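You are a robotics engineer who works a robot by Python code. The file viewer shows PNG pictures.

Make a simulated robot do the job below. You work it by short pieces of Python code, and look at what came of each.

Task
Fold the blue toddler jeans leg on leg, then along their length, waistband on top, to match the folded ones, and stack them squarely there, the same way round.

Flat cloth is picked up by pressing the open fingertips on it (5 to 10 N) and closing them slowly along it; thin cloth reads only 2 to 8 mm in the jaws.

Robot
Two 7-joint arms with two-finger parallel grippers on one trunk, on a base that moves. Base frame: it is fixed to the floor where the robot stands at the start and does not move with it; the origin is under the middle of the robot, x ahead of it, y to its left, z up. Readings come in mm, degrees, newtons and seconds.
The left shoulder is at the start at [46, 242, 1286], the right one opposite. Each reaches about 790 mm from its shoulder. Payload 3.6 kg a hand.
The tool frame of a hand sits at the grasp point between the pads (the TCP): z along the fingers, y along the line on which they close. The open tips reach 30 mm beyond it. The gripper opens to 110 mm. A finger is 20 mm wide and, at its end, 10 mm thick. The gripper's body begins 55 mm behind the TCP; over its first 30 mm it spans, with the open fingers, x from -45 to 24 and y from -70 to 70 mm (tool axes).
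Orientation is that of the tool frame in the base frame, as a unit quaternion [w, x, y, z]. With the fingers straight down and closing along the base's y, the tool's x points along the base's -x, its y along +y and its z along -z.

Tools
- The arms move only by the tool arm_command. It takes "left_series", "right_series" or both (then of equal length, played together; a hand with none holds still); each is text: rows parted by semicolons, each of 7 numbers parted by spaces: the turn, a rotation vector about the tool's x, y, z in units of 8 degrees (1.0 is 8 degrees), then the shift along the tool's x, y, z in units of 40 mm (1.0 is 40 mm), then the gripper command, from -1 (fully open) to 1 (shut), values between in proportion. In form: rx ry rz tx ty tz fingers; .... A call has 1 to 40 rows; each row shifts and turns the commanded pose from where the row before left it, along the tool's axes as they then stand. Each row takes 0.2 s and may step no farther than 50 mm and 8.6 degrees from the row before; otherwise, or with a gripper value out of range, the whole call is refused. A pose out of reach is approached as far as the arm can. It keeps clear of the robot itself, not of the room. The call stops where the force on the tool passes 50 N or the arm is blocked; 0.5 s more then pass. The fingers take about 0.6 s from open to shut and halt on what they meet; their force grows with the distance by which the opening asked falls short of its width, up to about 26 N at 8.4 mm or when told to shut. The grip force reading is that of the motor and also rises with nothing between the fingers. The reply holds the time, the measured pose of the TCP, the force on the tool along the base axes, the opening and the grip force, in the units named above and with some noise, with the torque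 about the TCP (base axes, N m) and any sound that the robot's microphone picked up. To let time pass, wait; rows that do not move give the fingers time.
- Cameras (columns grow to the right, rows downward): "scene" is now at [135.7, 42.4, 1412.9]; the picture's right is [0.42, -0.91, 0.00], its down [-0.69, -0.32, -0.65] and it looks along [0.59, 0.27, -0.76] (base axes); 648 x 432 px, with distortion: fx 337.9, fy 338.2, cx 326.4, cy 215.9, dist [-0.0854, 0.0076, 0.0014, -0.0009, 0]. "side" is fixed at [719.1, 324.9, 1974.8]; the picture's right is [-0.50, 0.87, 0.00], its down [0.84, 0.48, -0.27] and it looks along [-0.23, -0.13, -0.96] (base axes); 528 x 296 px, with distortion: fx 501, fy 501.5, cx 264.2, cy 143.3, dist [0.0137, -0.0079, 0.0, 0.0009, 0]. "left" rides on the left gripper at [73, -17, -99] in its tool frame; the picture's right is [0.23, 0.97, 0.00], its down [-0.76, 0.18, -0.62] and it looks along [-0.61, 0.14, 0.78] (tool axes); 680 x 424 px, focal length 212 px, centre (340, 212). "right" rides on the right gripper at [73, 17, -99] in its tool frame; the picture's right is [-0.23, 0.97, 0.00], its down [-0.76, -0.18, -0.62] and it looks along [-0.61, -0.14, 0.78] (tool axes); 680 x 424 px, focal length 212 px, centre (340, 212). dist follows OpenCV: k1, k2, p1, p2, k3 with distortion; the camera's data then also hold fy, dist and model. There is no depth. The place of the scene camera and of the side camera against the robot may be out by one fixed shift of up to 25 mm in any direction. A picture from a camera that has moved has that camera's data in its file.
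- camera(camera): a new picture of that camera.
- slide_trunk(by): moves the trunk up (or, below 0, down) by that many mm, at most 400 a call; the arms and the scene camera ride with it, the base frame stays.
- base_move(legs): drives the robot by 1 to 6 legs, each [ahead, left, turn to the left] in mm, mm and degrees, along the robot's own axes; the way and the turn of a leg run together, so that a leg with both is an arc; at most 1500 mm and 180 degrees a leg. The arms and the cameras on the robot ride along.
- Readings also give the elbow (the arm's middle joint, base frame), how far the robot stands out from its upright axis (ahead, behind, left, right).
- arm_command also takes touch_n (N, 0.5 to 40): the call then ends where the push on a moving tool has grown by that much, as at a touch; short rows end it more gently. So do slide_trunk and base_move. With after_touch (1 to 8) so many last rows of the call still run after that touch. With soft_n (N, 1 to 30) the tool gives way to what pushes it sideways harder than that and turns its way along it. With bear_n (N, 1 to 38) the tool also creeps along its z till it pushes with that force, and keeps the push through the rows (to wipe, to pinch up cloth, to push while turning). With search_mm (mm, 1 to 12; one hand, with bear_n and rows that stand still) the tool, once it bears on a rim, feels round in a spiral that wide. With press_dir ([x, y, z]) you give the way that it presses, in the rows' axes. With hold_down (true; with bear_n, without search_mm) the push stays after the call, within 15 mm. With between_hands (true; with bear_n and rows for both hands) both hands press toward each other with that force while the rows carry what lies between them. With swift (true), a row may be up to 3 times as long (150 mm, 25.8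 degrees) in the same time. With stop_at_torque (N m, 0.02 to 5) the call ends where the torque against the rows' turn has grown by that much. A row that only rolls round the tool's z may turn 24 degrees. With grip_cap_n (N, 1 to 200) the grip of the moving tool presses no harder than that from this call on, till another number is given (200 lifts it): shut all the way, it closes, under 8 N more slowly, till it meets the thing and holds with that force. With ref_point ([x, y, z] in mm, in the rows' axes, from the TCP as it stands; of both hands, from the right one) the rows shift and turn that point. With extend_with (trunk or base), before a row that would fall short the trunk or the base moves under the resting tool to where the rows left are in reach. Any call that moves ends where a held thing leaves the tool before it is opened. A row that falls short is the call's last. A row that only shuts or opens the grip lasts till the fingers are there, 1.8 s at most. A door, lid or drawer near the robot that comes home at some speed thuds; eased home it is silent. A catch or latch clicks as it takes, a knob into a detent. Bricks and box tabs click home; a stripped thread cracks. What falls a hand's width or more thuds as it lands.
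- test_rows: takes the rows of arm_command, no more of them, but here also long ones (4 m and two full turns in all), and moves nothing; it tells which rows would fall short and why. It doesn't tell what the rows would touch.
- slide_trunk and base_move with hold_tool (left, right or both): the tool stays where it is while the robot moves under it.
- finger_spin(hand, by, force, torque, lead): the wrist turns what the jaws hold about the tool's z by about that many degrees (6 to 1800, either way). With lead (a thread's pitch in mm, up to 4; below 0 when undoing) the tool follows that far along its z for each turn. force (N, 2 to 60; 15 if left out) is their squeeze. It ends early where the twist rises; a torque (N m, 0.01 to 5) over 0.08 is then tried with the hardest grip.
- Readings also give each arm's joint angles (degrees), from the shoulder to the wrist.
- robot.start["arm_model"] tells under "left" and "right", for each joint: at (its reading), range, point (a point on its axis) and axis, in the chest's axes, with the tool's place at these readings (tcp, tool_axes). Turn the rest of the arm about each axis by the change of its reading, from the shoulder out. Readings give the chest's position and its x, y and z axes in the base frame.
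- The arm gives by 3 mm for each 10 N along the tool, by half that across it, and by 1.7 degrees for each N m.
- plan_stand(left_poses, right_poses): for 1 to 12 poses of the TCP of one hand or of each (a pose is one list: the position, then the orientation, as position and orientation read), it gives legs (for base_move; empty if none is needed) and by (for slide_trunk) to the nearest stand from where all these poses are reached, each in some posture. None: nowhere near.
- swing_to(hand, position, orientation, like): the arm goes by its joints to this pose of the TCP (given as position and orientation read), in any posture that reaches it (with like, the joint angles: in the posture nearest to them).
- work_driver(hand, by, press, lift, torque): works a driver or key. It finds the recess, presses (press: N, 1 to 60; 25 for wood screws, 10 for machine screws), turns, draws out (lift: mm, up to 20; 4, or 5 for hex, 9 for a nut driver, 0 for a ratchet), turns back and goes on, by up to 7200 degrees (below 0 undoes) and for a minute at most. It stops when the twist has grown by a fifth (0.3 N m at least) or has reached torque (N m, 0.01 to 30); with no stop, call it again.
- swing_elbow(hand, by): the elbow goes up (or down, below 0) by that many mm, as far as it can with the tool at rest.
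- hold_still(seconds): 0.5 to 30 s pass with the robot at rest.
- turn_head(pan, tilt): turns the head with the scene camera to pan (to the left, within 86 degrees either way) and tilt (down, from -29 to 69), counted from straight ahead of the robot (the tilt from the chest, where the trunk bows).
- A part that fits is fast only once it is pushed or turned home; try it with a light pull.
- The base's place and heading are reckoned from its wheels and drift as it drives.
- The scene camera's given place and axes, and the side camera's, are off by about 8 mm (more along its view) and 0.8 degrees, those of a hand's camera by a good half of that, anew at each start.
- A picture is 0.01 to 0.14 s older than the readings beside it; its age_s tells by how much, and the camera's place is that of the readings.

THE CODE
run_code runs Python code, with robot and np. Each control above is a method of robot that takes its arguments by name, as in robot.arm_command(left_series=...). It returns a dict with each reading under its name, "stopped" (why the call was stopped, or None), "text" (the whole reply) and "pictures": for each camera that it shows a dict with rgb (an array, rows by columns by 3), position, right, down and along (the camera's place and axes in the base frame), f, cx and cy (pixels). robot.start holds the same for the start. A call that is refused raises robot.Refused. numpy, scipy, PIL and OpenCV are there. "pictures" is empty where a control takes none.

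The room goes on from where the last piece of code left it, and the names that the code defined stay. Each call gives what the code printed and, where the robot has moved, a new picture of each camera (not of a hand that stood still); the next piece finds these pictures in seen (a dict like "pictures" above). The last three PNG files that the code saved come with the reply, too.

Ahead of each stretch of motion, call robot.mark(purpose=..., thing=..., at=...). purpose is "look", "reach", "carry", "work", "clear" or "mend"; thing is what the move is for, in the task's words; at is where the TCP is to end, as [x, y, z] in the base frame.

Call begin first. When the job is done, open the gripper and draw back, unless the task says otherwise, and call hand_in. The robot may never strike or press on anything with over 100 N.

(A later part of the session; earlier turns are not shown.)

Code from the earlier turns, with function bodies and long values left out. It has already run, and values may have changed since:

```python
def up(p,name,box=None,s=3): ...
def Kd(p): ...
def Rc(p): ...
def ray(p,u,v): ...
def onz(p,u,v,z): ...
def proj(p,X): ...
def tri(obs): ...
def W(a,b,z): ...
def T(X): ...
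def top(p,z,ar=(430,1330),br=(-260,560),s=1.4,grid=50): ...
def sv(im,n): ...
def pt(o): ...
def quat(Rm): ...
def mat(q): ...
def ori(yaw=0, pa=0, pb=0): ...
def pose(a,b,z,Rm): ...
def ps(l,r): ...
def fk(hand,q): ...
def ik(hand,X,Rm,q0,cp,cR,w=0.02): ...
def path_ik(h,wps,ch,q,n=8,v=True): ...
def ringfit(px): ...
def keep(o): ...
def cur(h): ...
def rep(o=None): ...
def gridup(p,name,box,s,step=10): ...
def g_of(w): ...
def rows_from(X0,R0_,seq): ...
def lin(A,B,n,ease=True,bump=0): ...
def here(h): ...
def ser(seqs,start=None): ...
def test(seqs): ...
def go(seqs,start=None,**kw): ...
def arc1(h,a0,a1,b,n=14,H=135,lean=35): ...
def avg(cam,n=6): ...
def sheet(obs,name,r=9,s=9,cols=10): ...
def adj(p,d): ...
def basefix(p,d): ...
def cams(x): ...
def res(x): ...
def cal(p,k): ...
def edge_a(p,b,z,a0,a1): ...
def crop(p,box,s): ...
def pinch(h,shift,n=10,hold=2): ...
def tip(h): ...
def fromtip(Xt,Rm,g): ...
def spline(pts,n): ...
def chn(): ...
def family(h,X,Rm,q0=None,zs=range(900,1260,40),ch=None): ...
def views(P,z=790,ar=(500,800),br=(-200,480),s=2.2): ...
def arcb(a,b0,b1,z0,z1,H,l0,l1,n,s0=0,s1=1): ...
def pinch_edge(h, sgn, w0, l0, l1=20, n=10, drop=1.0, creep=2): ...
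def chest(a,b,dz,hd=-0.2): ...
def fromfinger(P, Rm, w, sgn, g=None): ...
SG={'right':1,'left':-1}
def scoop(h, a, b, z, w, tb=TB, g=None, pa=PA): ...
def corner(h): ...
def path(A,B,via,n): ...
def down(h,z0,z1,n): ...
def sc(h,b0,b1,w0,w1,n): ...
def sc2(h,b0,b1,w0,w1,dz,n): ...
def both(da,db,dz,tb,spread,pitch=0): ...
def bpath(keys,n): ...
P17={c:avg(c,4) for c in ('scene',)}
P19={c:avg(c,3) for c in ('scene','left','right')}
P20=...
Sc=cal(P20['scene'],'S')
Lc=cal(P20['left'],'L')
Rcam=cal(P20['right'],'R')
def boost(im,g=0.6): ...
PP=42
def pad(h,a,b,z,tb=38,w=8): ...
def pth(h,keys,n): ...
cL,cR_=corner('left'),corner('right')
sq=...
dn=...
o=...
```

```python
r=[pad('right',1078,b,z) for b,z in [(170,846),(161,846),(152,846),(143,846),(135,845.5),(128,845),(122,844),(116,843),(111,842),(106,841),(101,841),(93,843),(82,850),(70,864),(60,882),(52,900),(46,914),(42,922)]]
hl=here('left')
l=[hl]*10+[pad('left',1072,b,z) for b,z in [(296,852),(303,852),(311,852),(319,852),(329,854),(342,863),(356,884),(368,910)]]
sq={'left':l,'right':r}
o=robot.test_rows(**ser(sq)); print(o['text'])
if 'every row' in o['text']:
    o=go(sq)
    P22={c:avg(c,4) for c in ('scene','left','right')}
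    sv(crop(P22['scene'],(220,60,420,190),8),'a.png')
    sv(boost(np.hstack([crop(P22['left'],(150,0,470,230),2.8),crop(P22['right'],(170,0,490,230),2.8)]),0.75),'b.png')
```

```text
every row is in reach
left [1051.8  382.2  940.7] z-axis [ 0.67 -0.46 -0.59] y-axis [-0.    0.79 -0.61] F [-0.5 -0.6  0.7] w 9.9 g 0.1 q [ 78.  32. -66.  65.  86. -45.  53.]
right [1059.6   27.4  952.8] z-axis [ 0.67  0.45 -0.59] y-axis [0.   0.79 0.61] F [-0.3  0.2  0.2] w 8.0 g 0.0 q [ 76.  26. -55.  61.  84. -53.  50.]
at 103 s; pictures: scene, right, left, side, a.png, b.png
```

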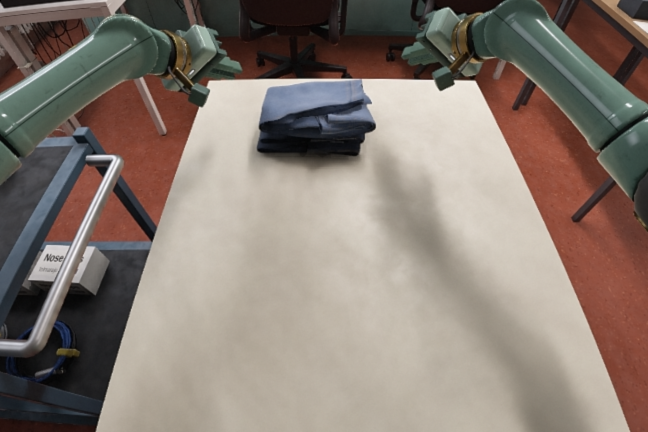

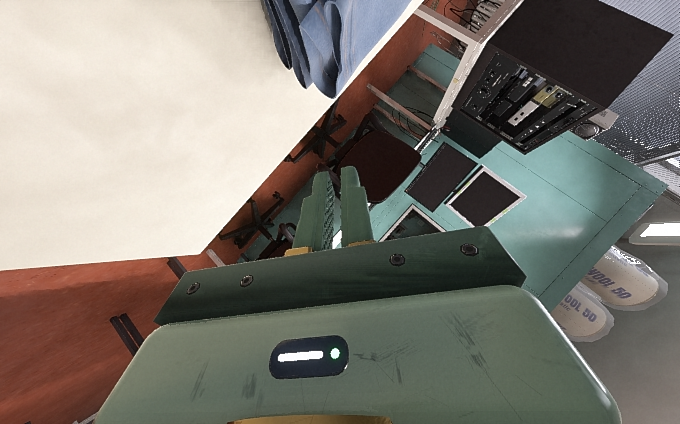

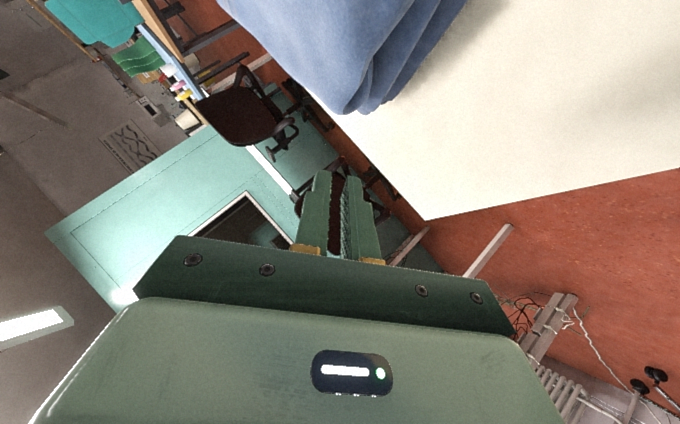

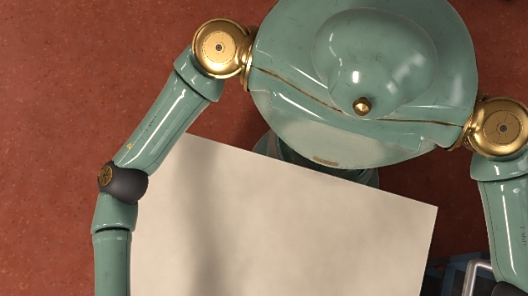

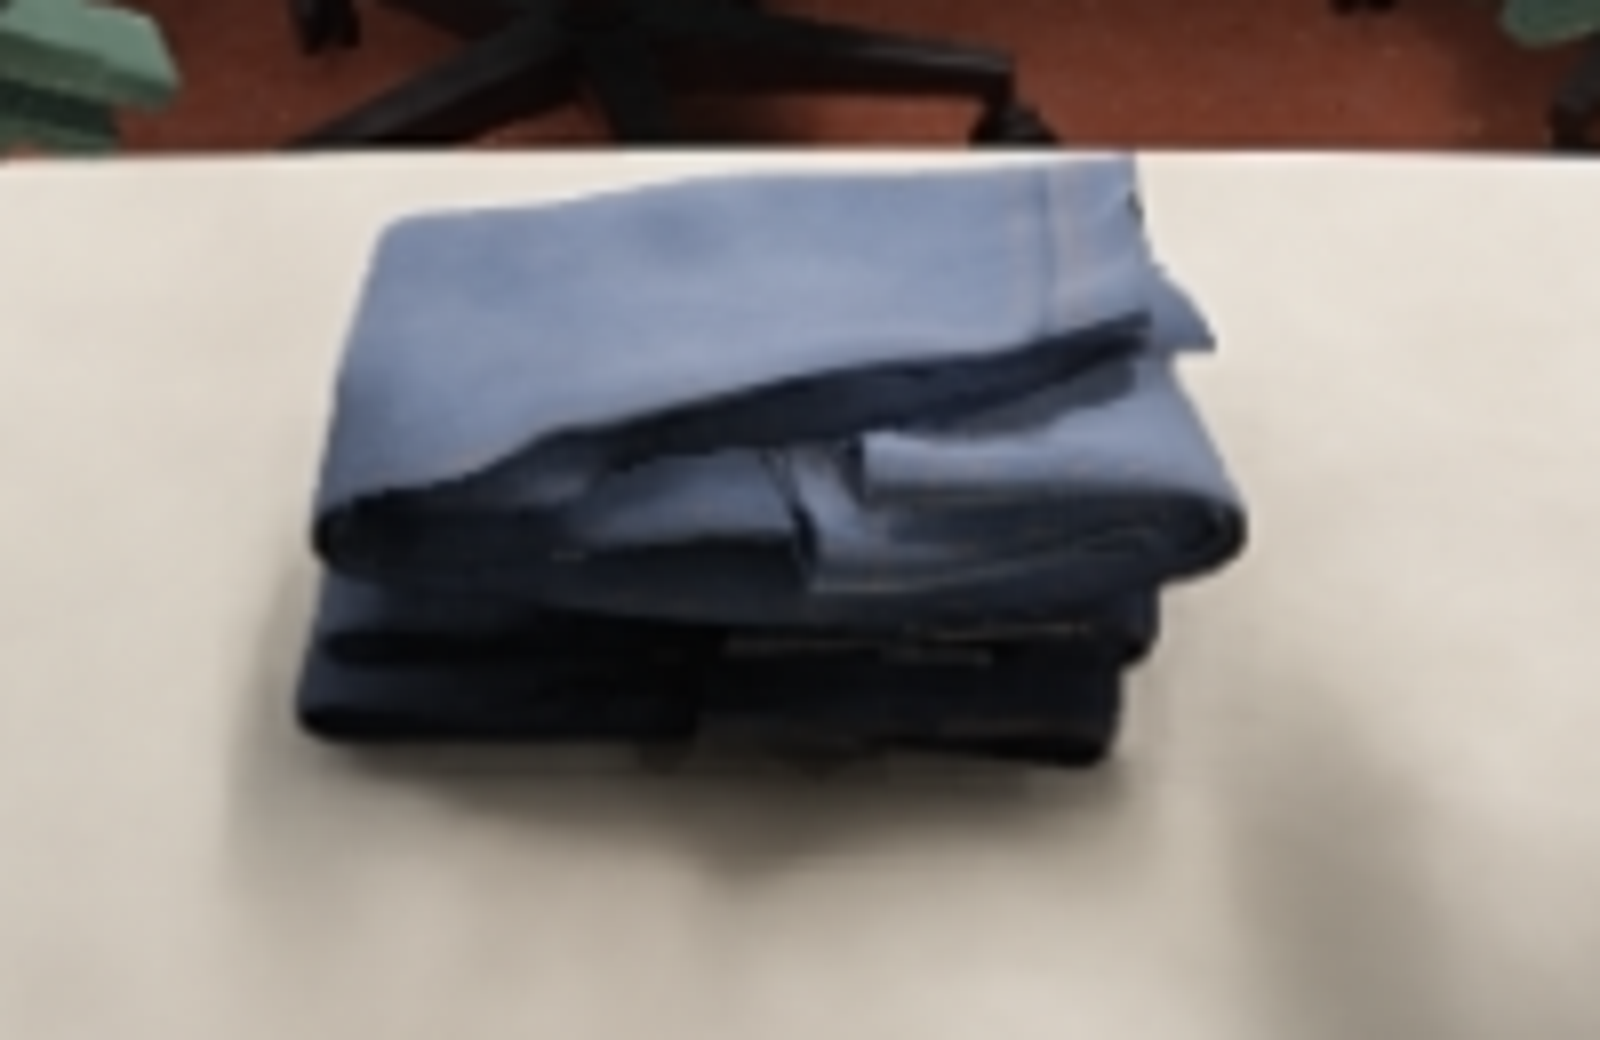

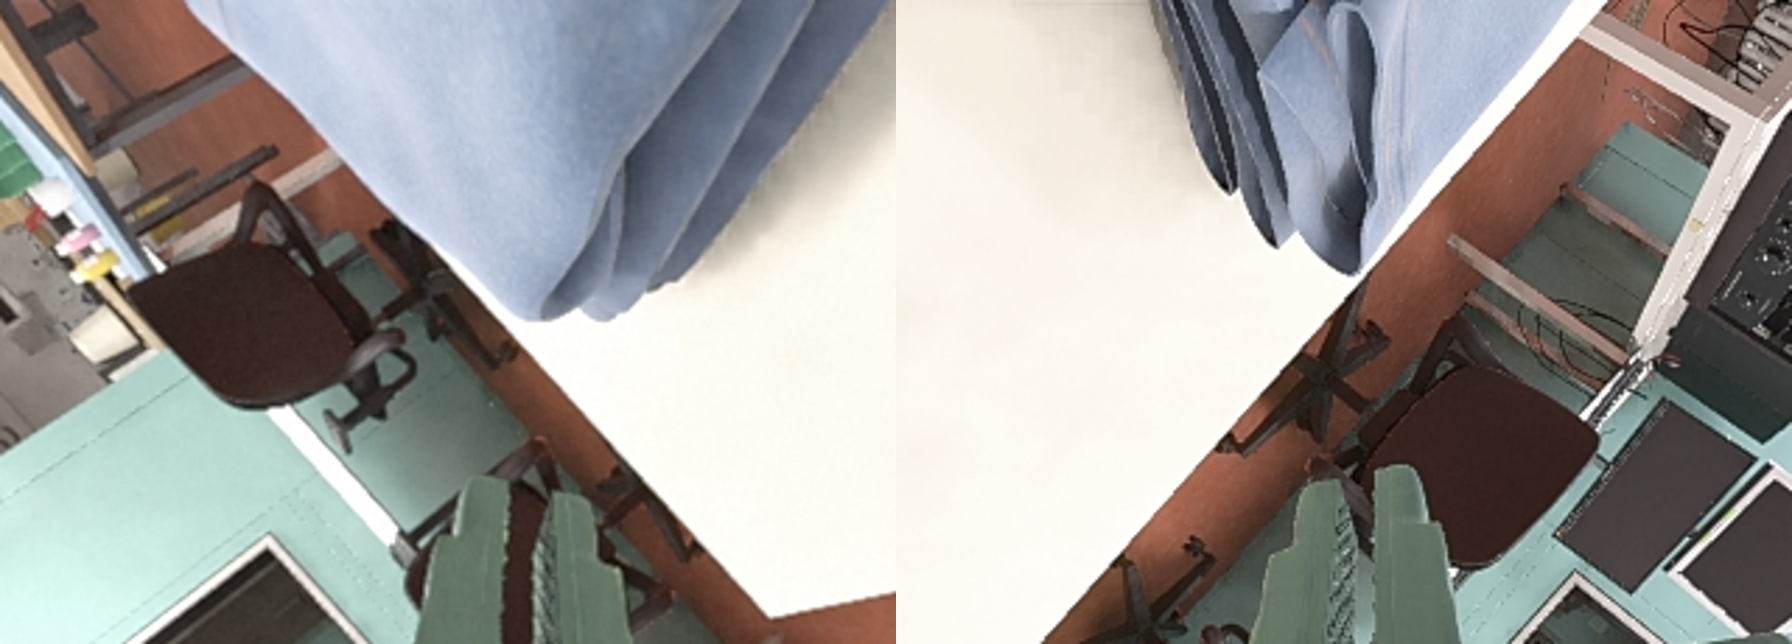

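```python
Sc=cal(P22['scene'],'S');Rcam=cal(P22['right'],'R')
print('top waistband near corner',end=' '); pt([(Sc,363.3,98.7),(Rcam,331,2)])
print('lower waistband near corner',end=' '); pt([(Sc,371.3,103),(Rcam,299.7,25)])
print('waistband far corner',end=' '); pt([(Sc,361.2,79),(Rcam,335,97)])
end={'left':(W(800,420,1000),ori(0,30,-15),-1.),'right':(W(800,0,1000),ori(0,30,15),-1.)}
sq={h:lin(here(h),end[h],11) for h in SG}
o=robot.test_rows(**ser(sq)); print(o['text'])
if 'every row' in o['text']:
    robot.mark(purpose='clear',thing='stack of folded jeans',at=[float(x) for x in end['left'][0]])
    o=go(sq)
    P23={c:avg(c,4) for c in ('scene','left','right')}
    sv(crop(P23['scene'],(220,60,420,190),8),'a.png')
    print(np.abs(P23['scene']['rgb'][75:160,250:385].astype(float)-P22['scene']['rgb'][75:160,250:385]).mean())
```

```text
top waistband near corner [1046.  121.  866.] [array([0.2, 0.6]), array([1.6, 1.3])]
lower waistband near corner [1054.  103.  851.] [array([0.2, 0.5]), array([1.5, 0.9])]
waistband far corner [1145.  116.  847.] [array([0. , 0.7]), array([1., 1.])]
every row is in reach
left [799.7 421.6 998.5] z-axis [ 0.5  -0.23 -0.84] y-axis [ 0.01  0.97 -0.26] F [-0.1 -0.6  0.3] w 109.8 g 0.0 q [ 88.  64. -73. 130.  92. -86.  96.]
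right [799.7  -1.8 998.8] z-axis [ 0.5   0.23 -0.84] y-axis [-0.    0.96  0.26] F [0.  0.1 0.2] w 109.8 g 0.1 q [ 81.  59. -65. 129.  93. -93.  99.]
4.407436456063907
at 106 s; pictures: scene, right, left, side, a.png
```

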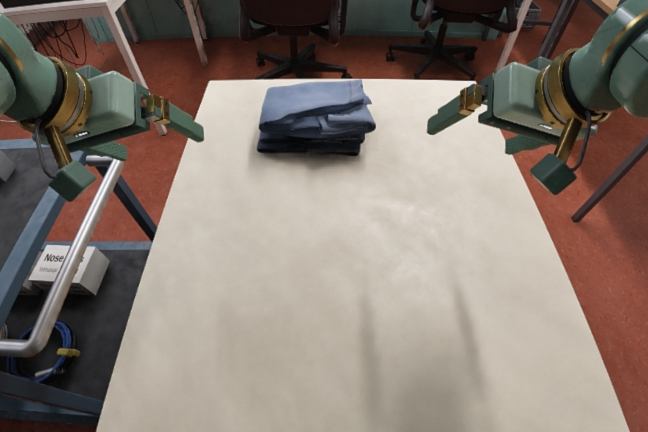

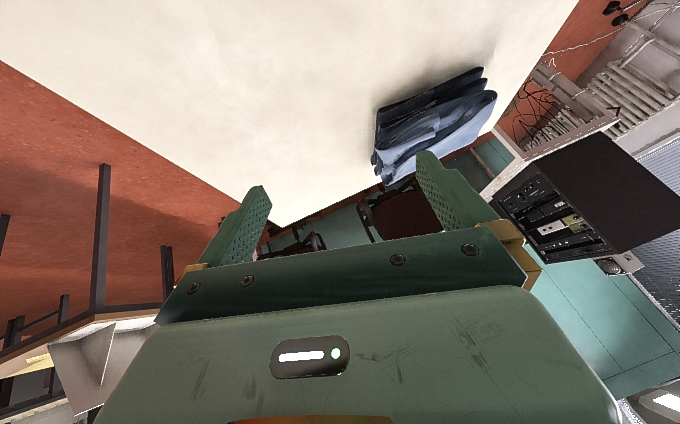

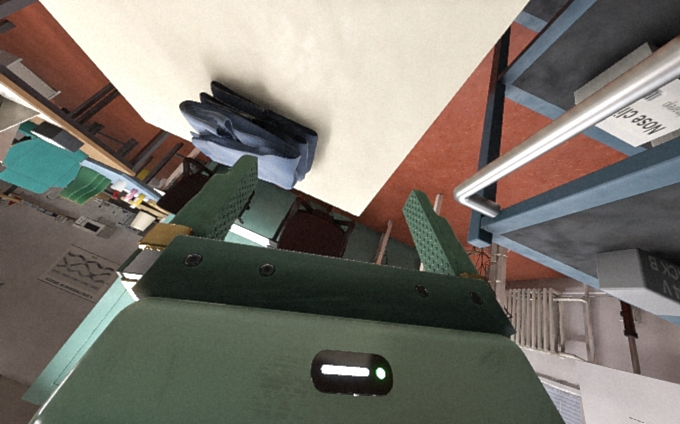

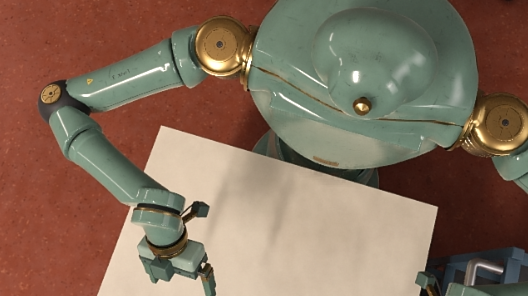

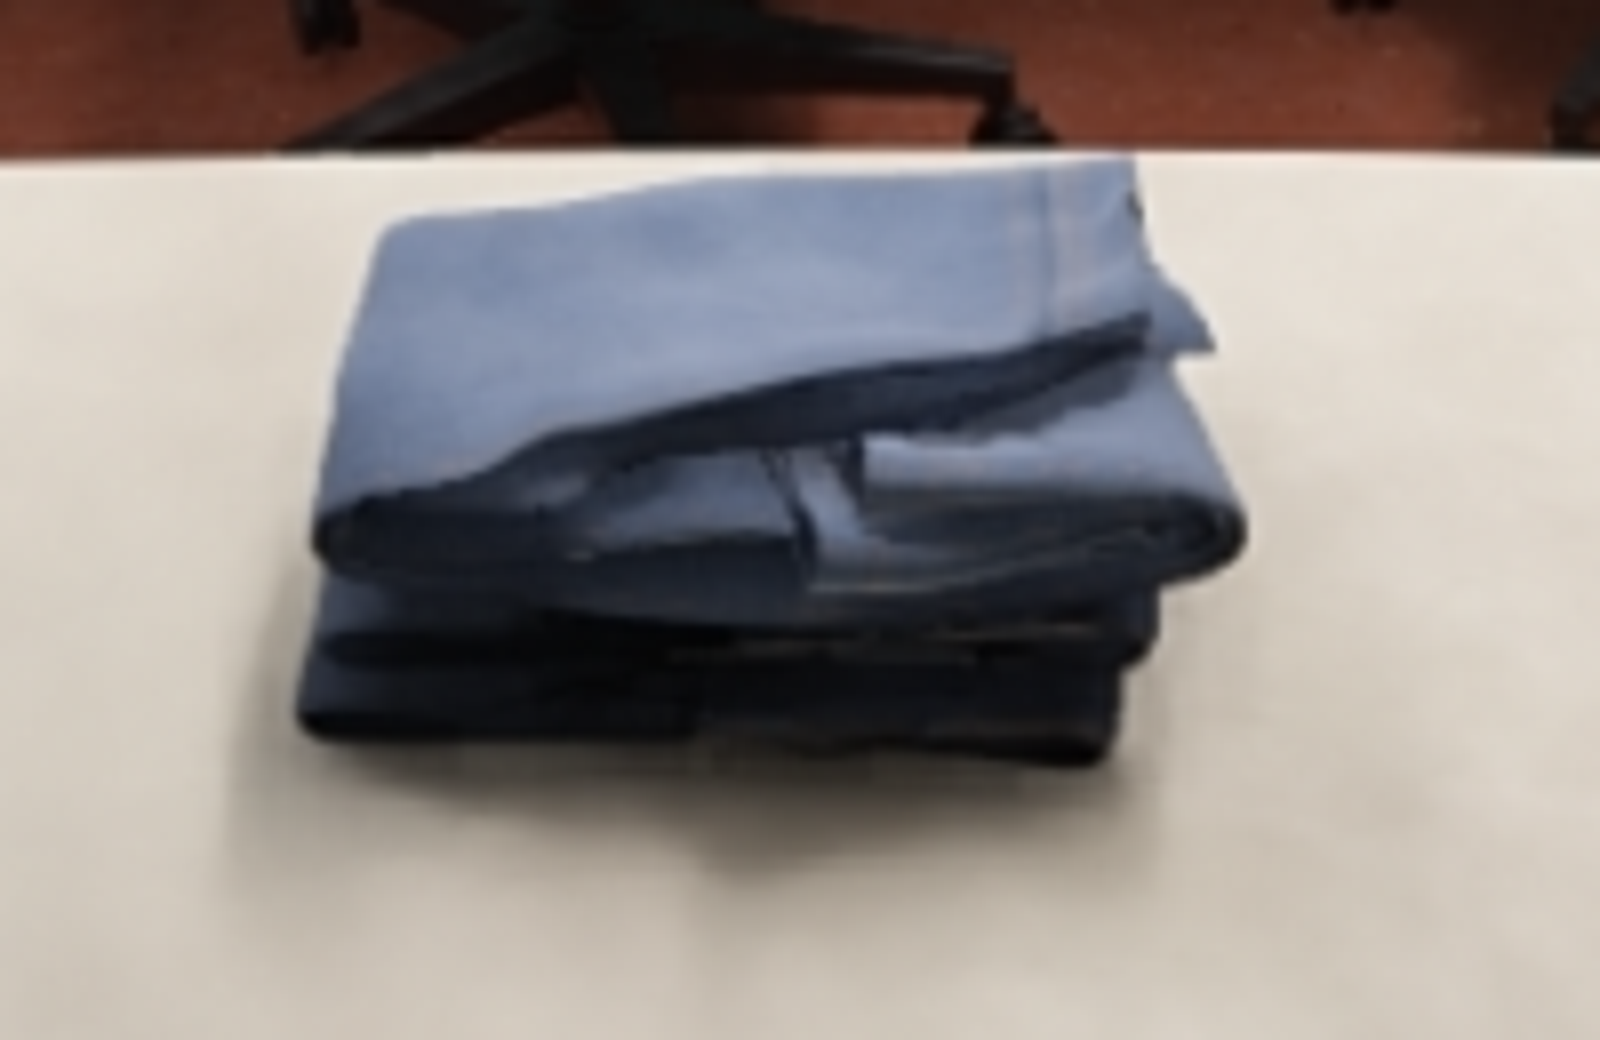

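```python
sv(boost(np.hstack([crop(P23['left'],(170,65,330,200),5.5),crop(P23['right'],(355,55,515,190),5.5)]),0.7),'a.png')
Lc=cal(P23['left'],'L');Rcam=cal(P23['right'],'R');Sc=cal(P23['scene'],'S')
for nm,o_ in [('mine left',[(Lc,299,155),(Rcam,496,94),(Sc,258.7,126.5)]),('top pair left',[(Lc,309,143),(Rcam,487,81),(Sc,259.5,140.3)]),('low pair left',[(Lc,317,134),(Rcam,483,68.5),(Sc,257.4,149)]),
  ('mine right',[(Lc,180,103.5),(Rcam,376,140),(Sc,375.3,126)]),('top pair right',[(Lc,200,94.5),(Rcam,378,126),(Sc,363.8,140.3)]),('low pair right',[(Lc,211.5,83),(Rcam,378,112),(Sc,358.8,153)])]:
    print(nm,end=' '); pt(o_)
```

```text
mine left [1006.  324.  835.] [array([ 0.6, -0.9]), array([0.5, 0.2]), array([ 0.4, -0.6])]
top pair left [1005.  328.  803.] [array([ 0.4, -1.5]), array([0.2, 0.2]), array([-0.1, -1.1])]
low pair left [1000.  334.  781.] [array([ 0.8, -1.3]), array([0.6, 1.5]), array([0.4, 0. ])]
mine right [1002.  100.  834.] [array([ 0.6, -5.7]), array([2.3, 6.7]), array([-0.8,  1.4])]
top pair right [1000.  118.  803.] [array([ 0.9, -4.3]), array([1.8, 3.6]), array([ 0.3, -0.2])]
low pair right [990. 127. 779.] [array([ 0.5, -3.6]), array([0.9, 2.4]), array([-0.1, -0.7])]
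at 106 s; pictures: a.png
```

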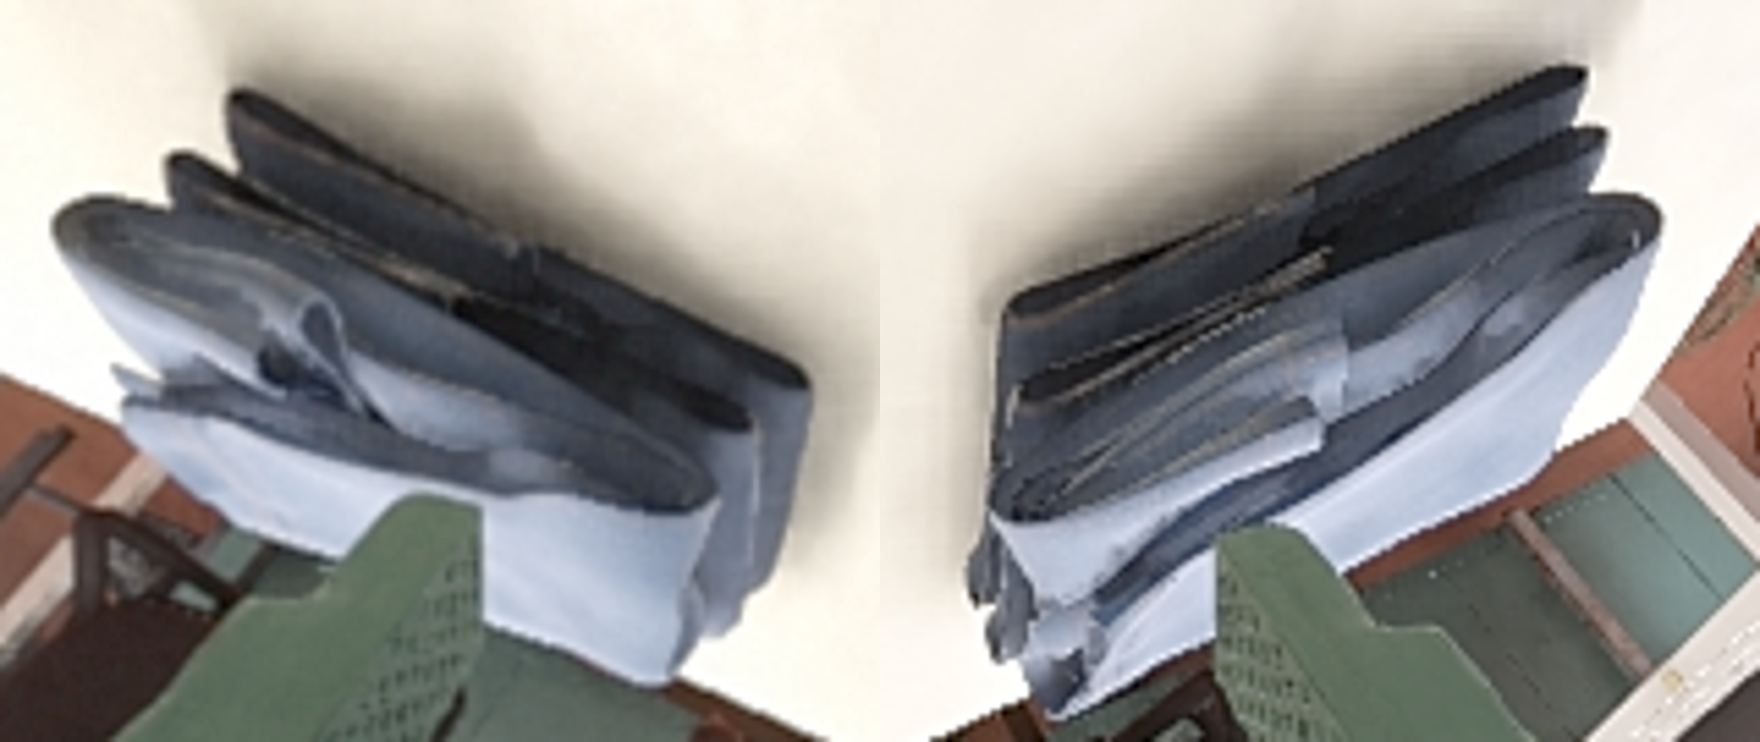

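Request:
hand_in()

```text
Handed in.
```

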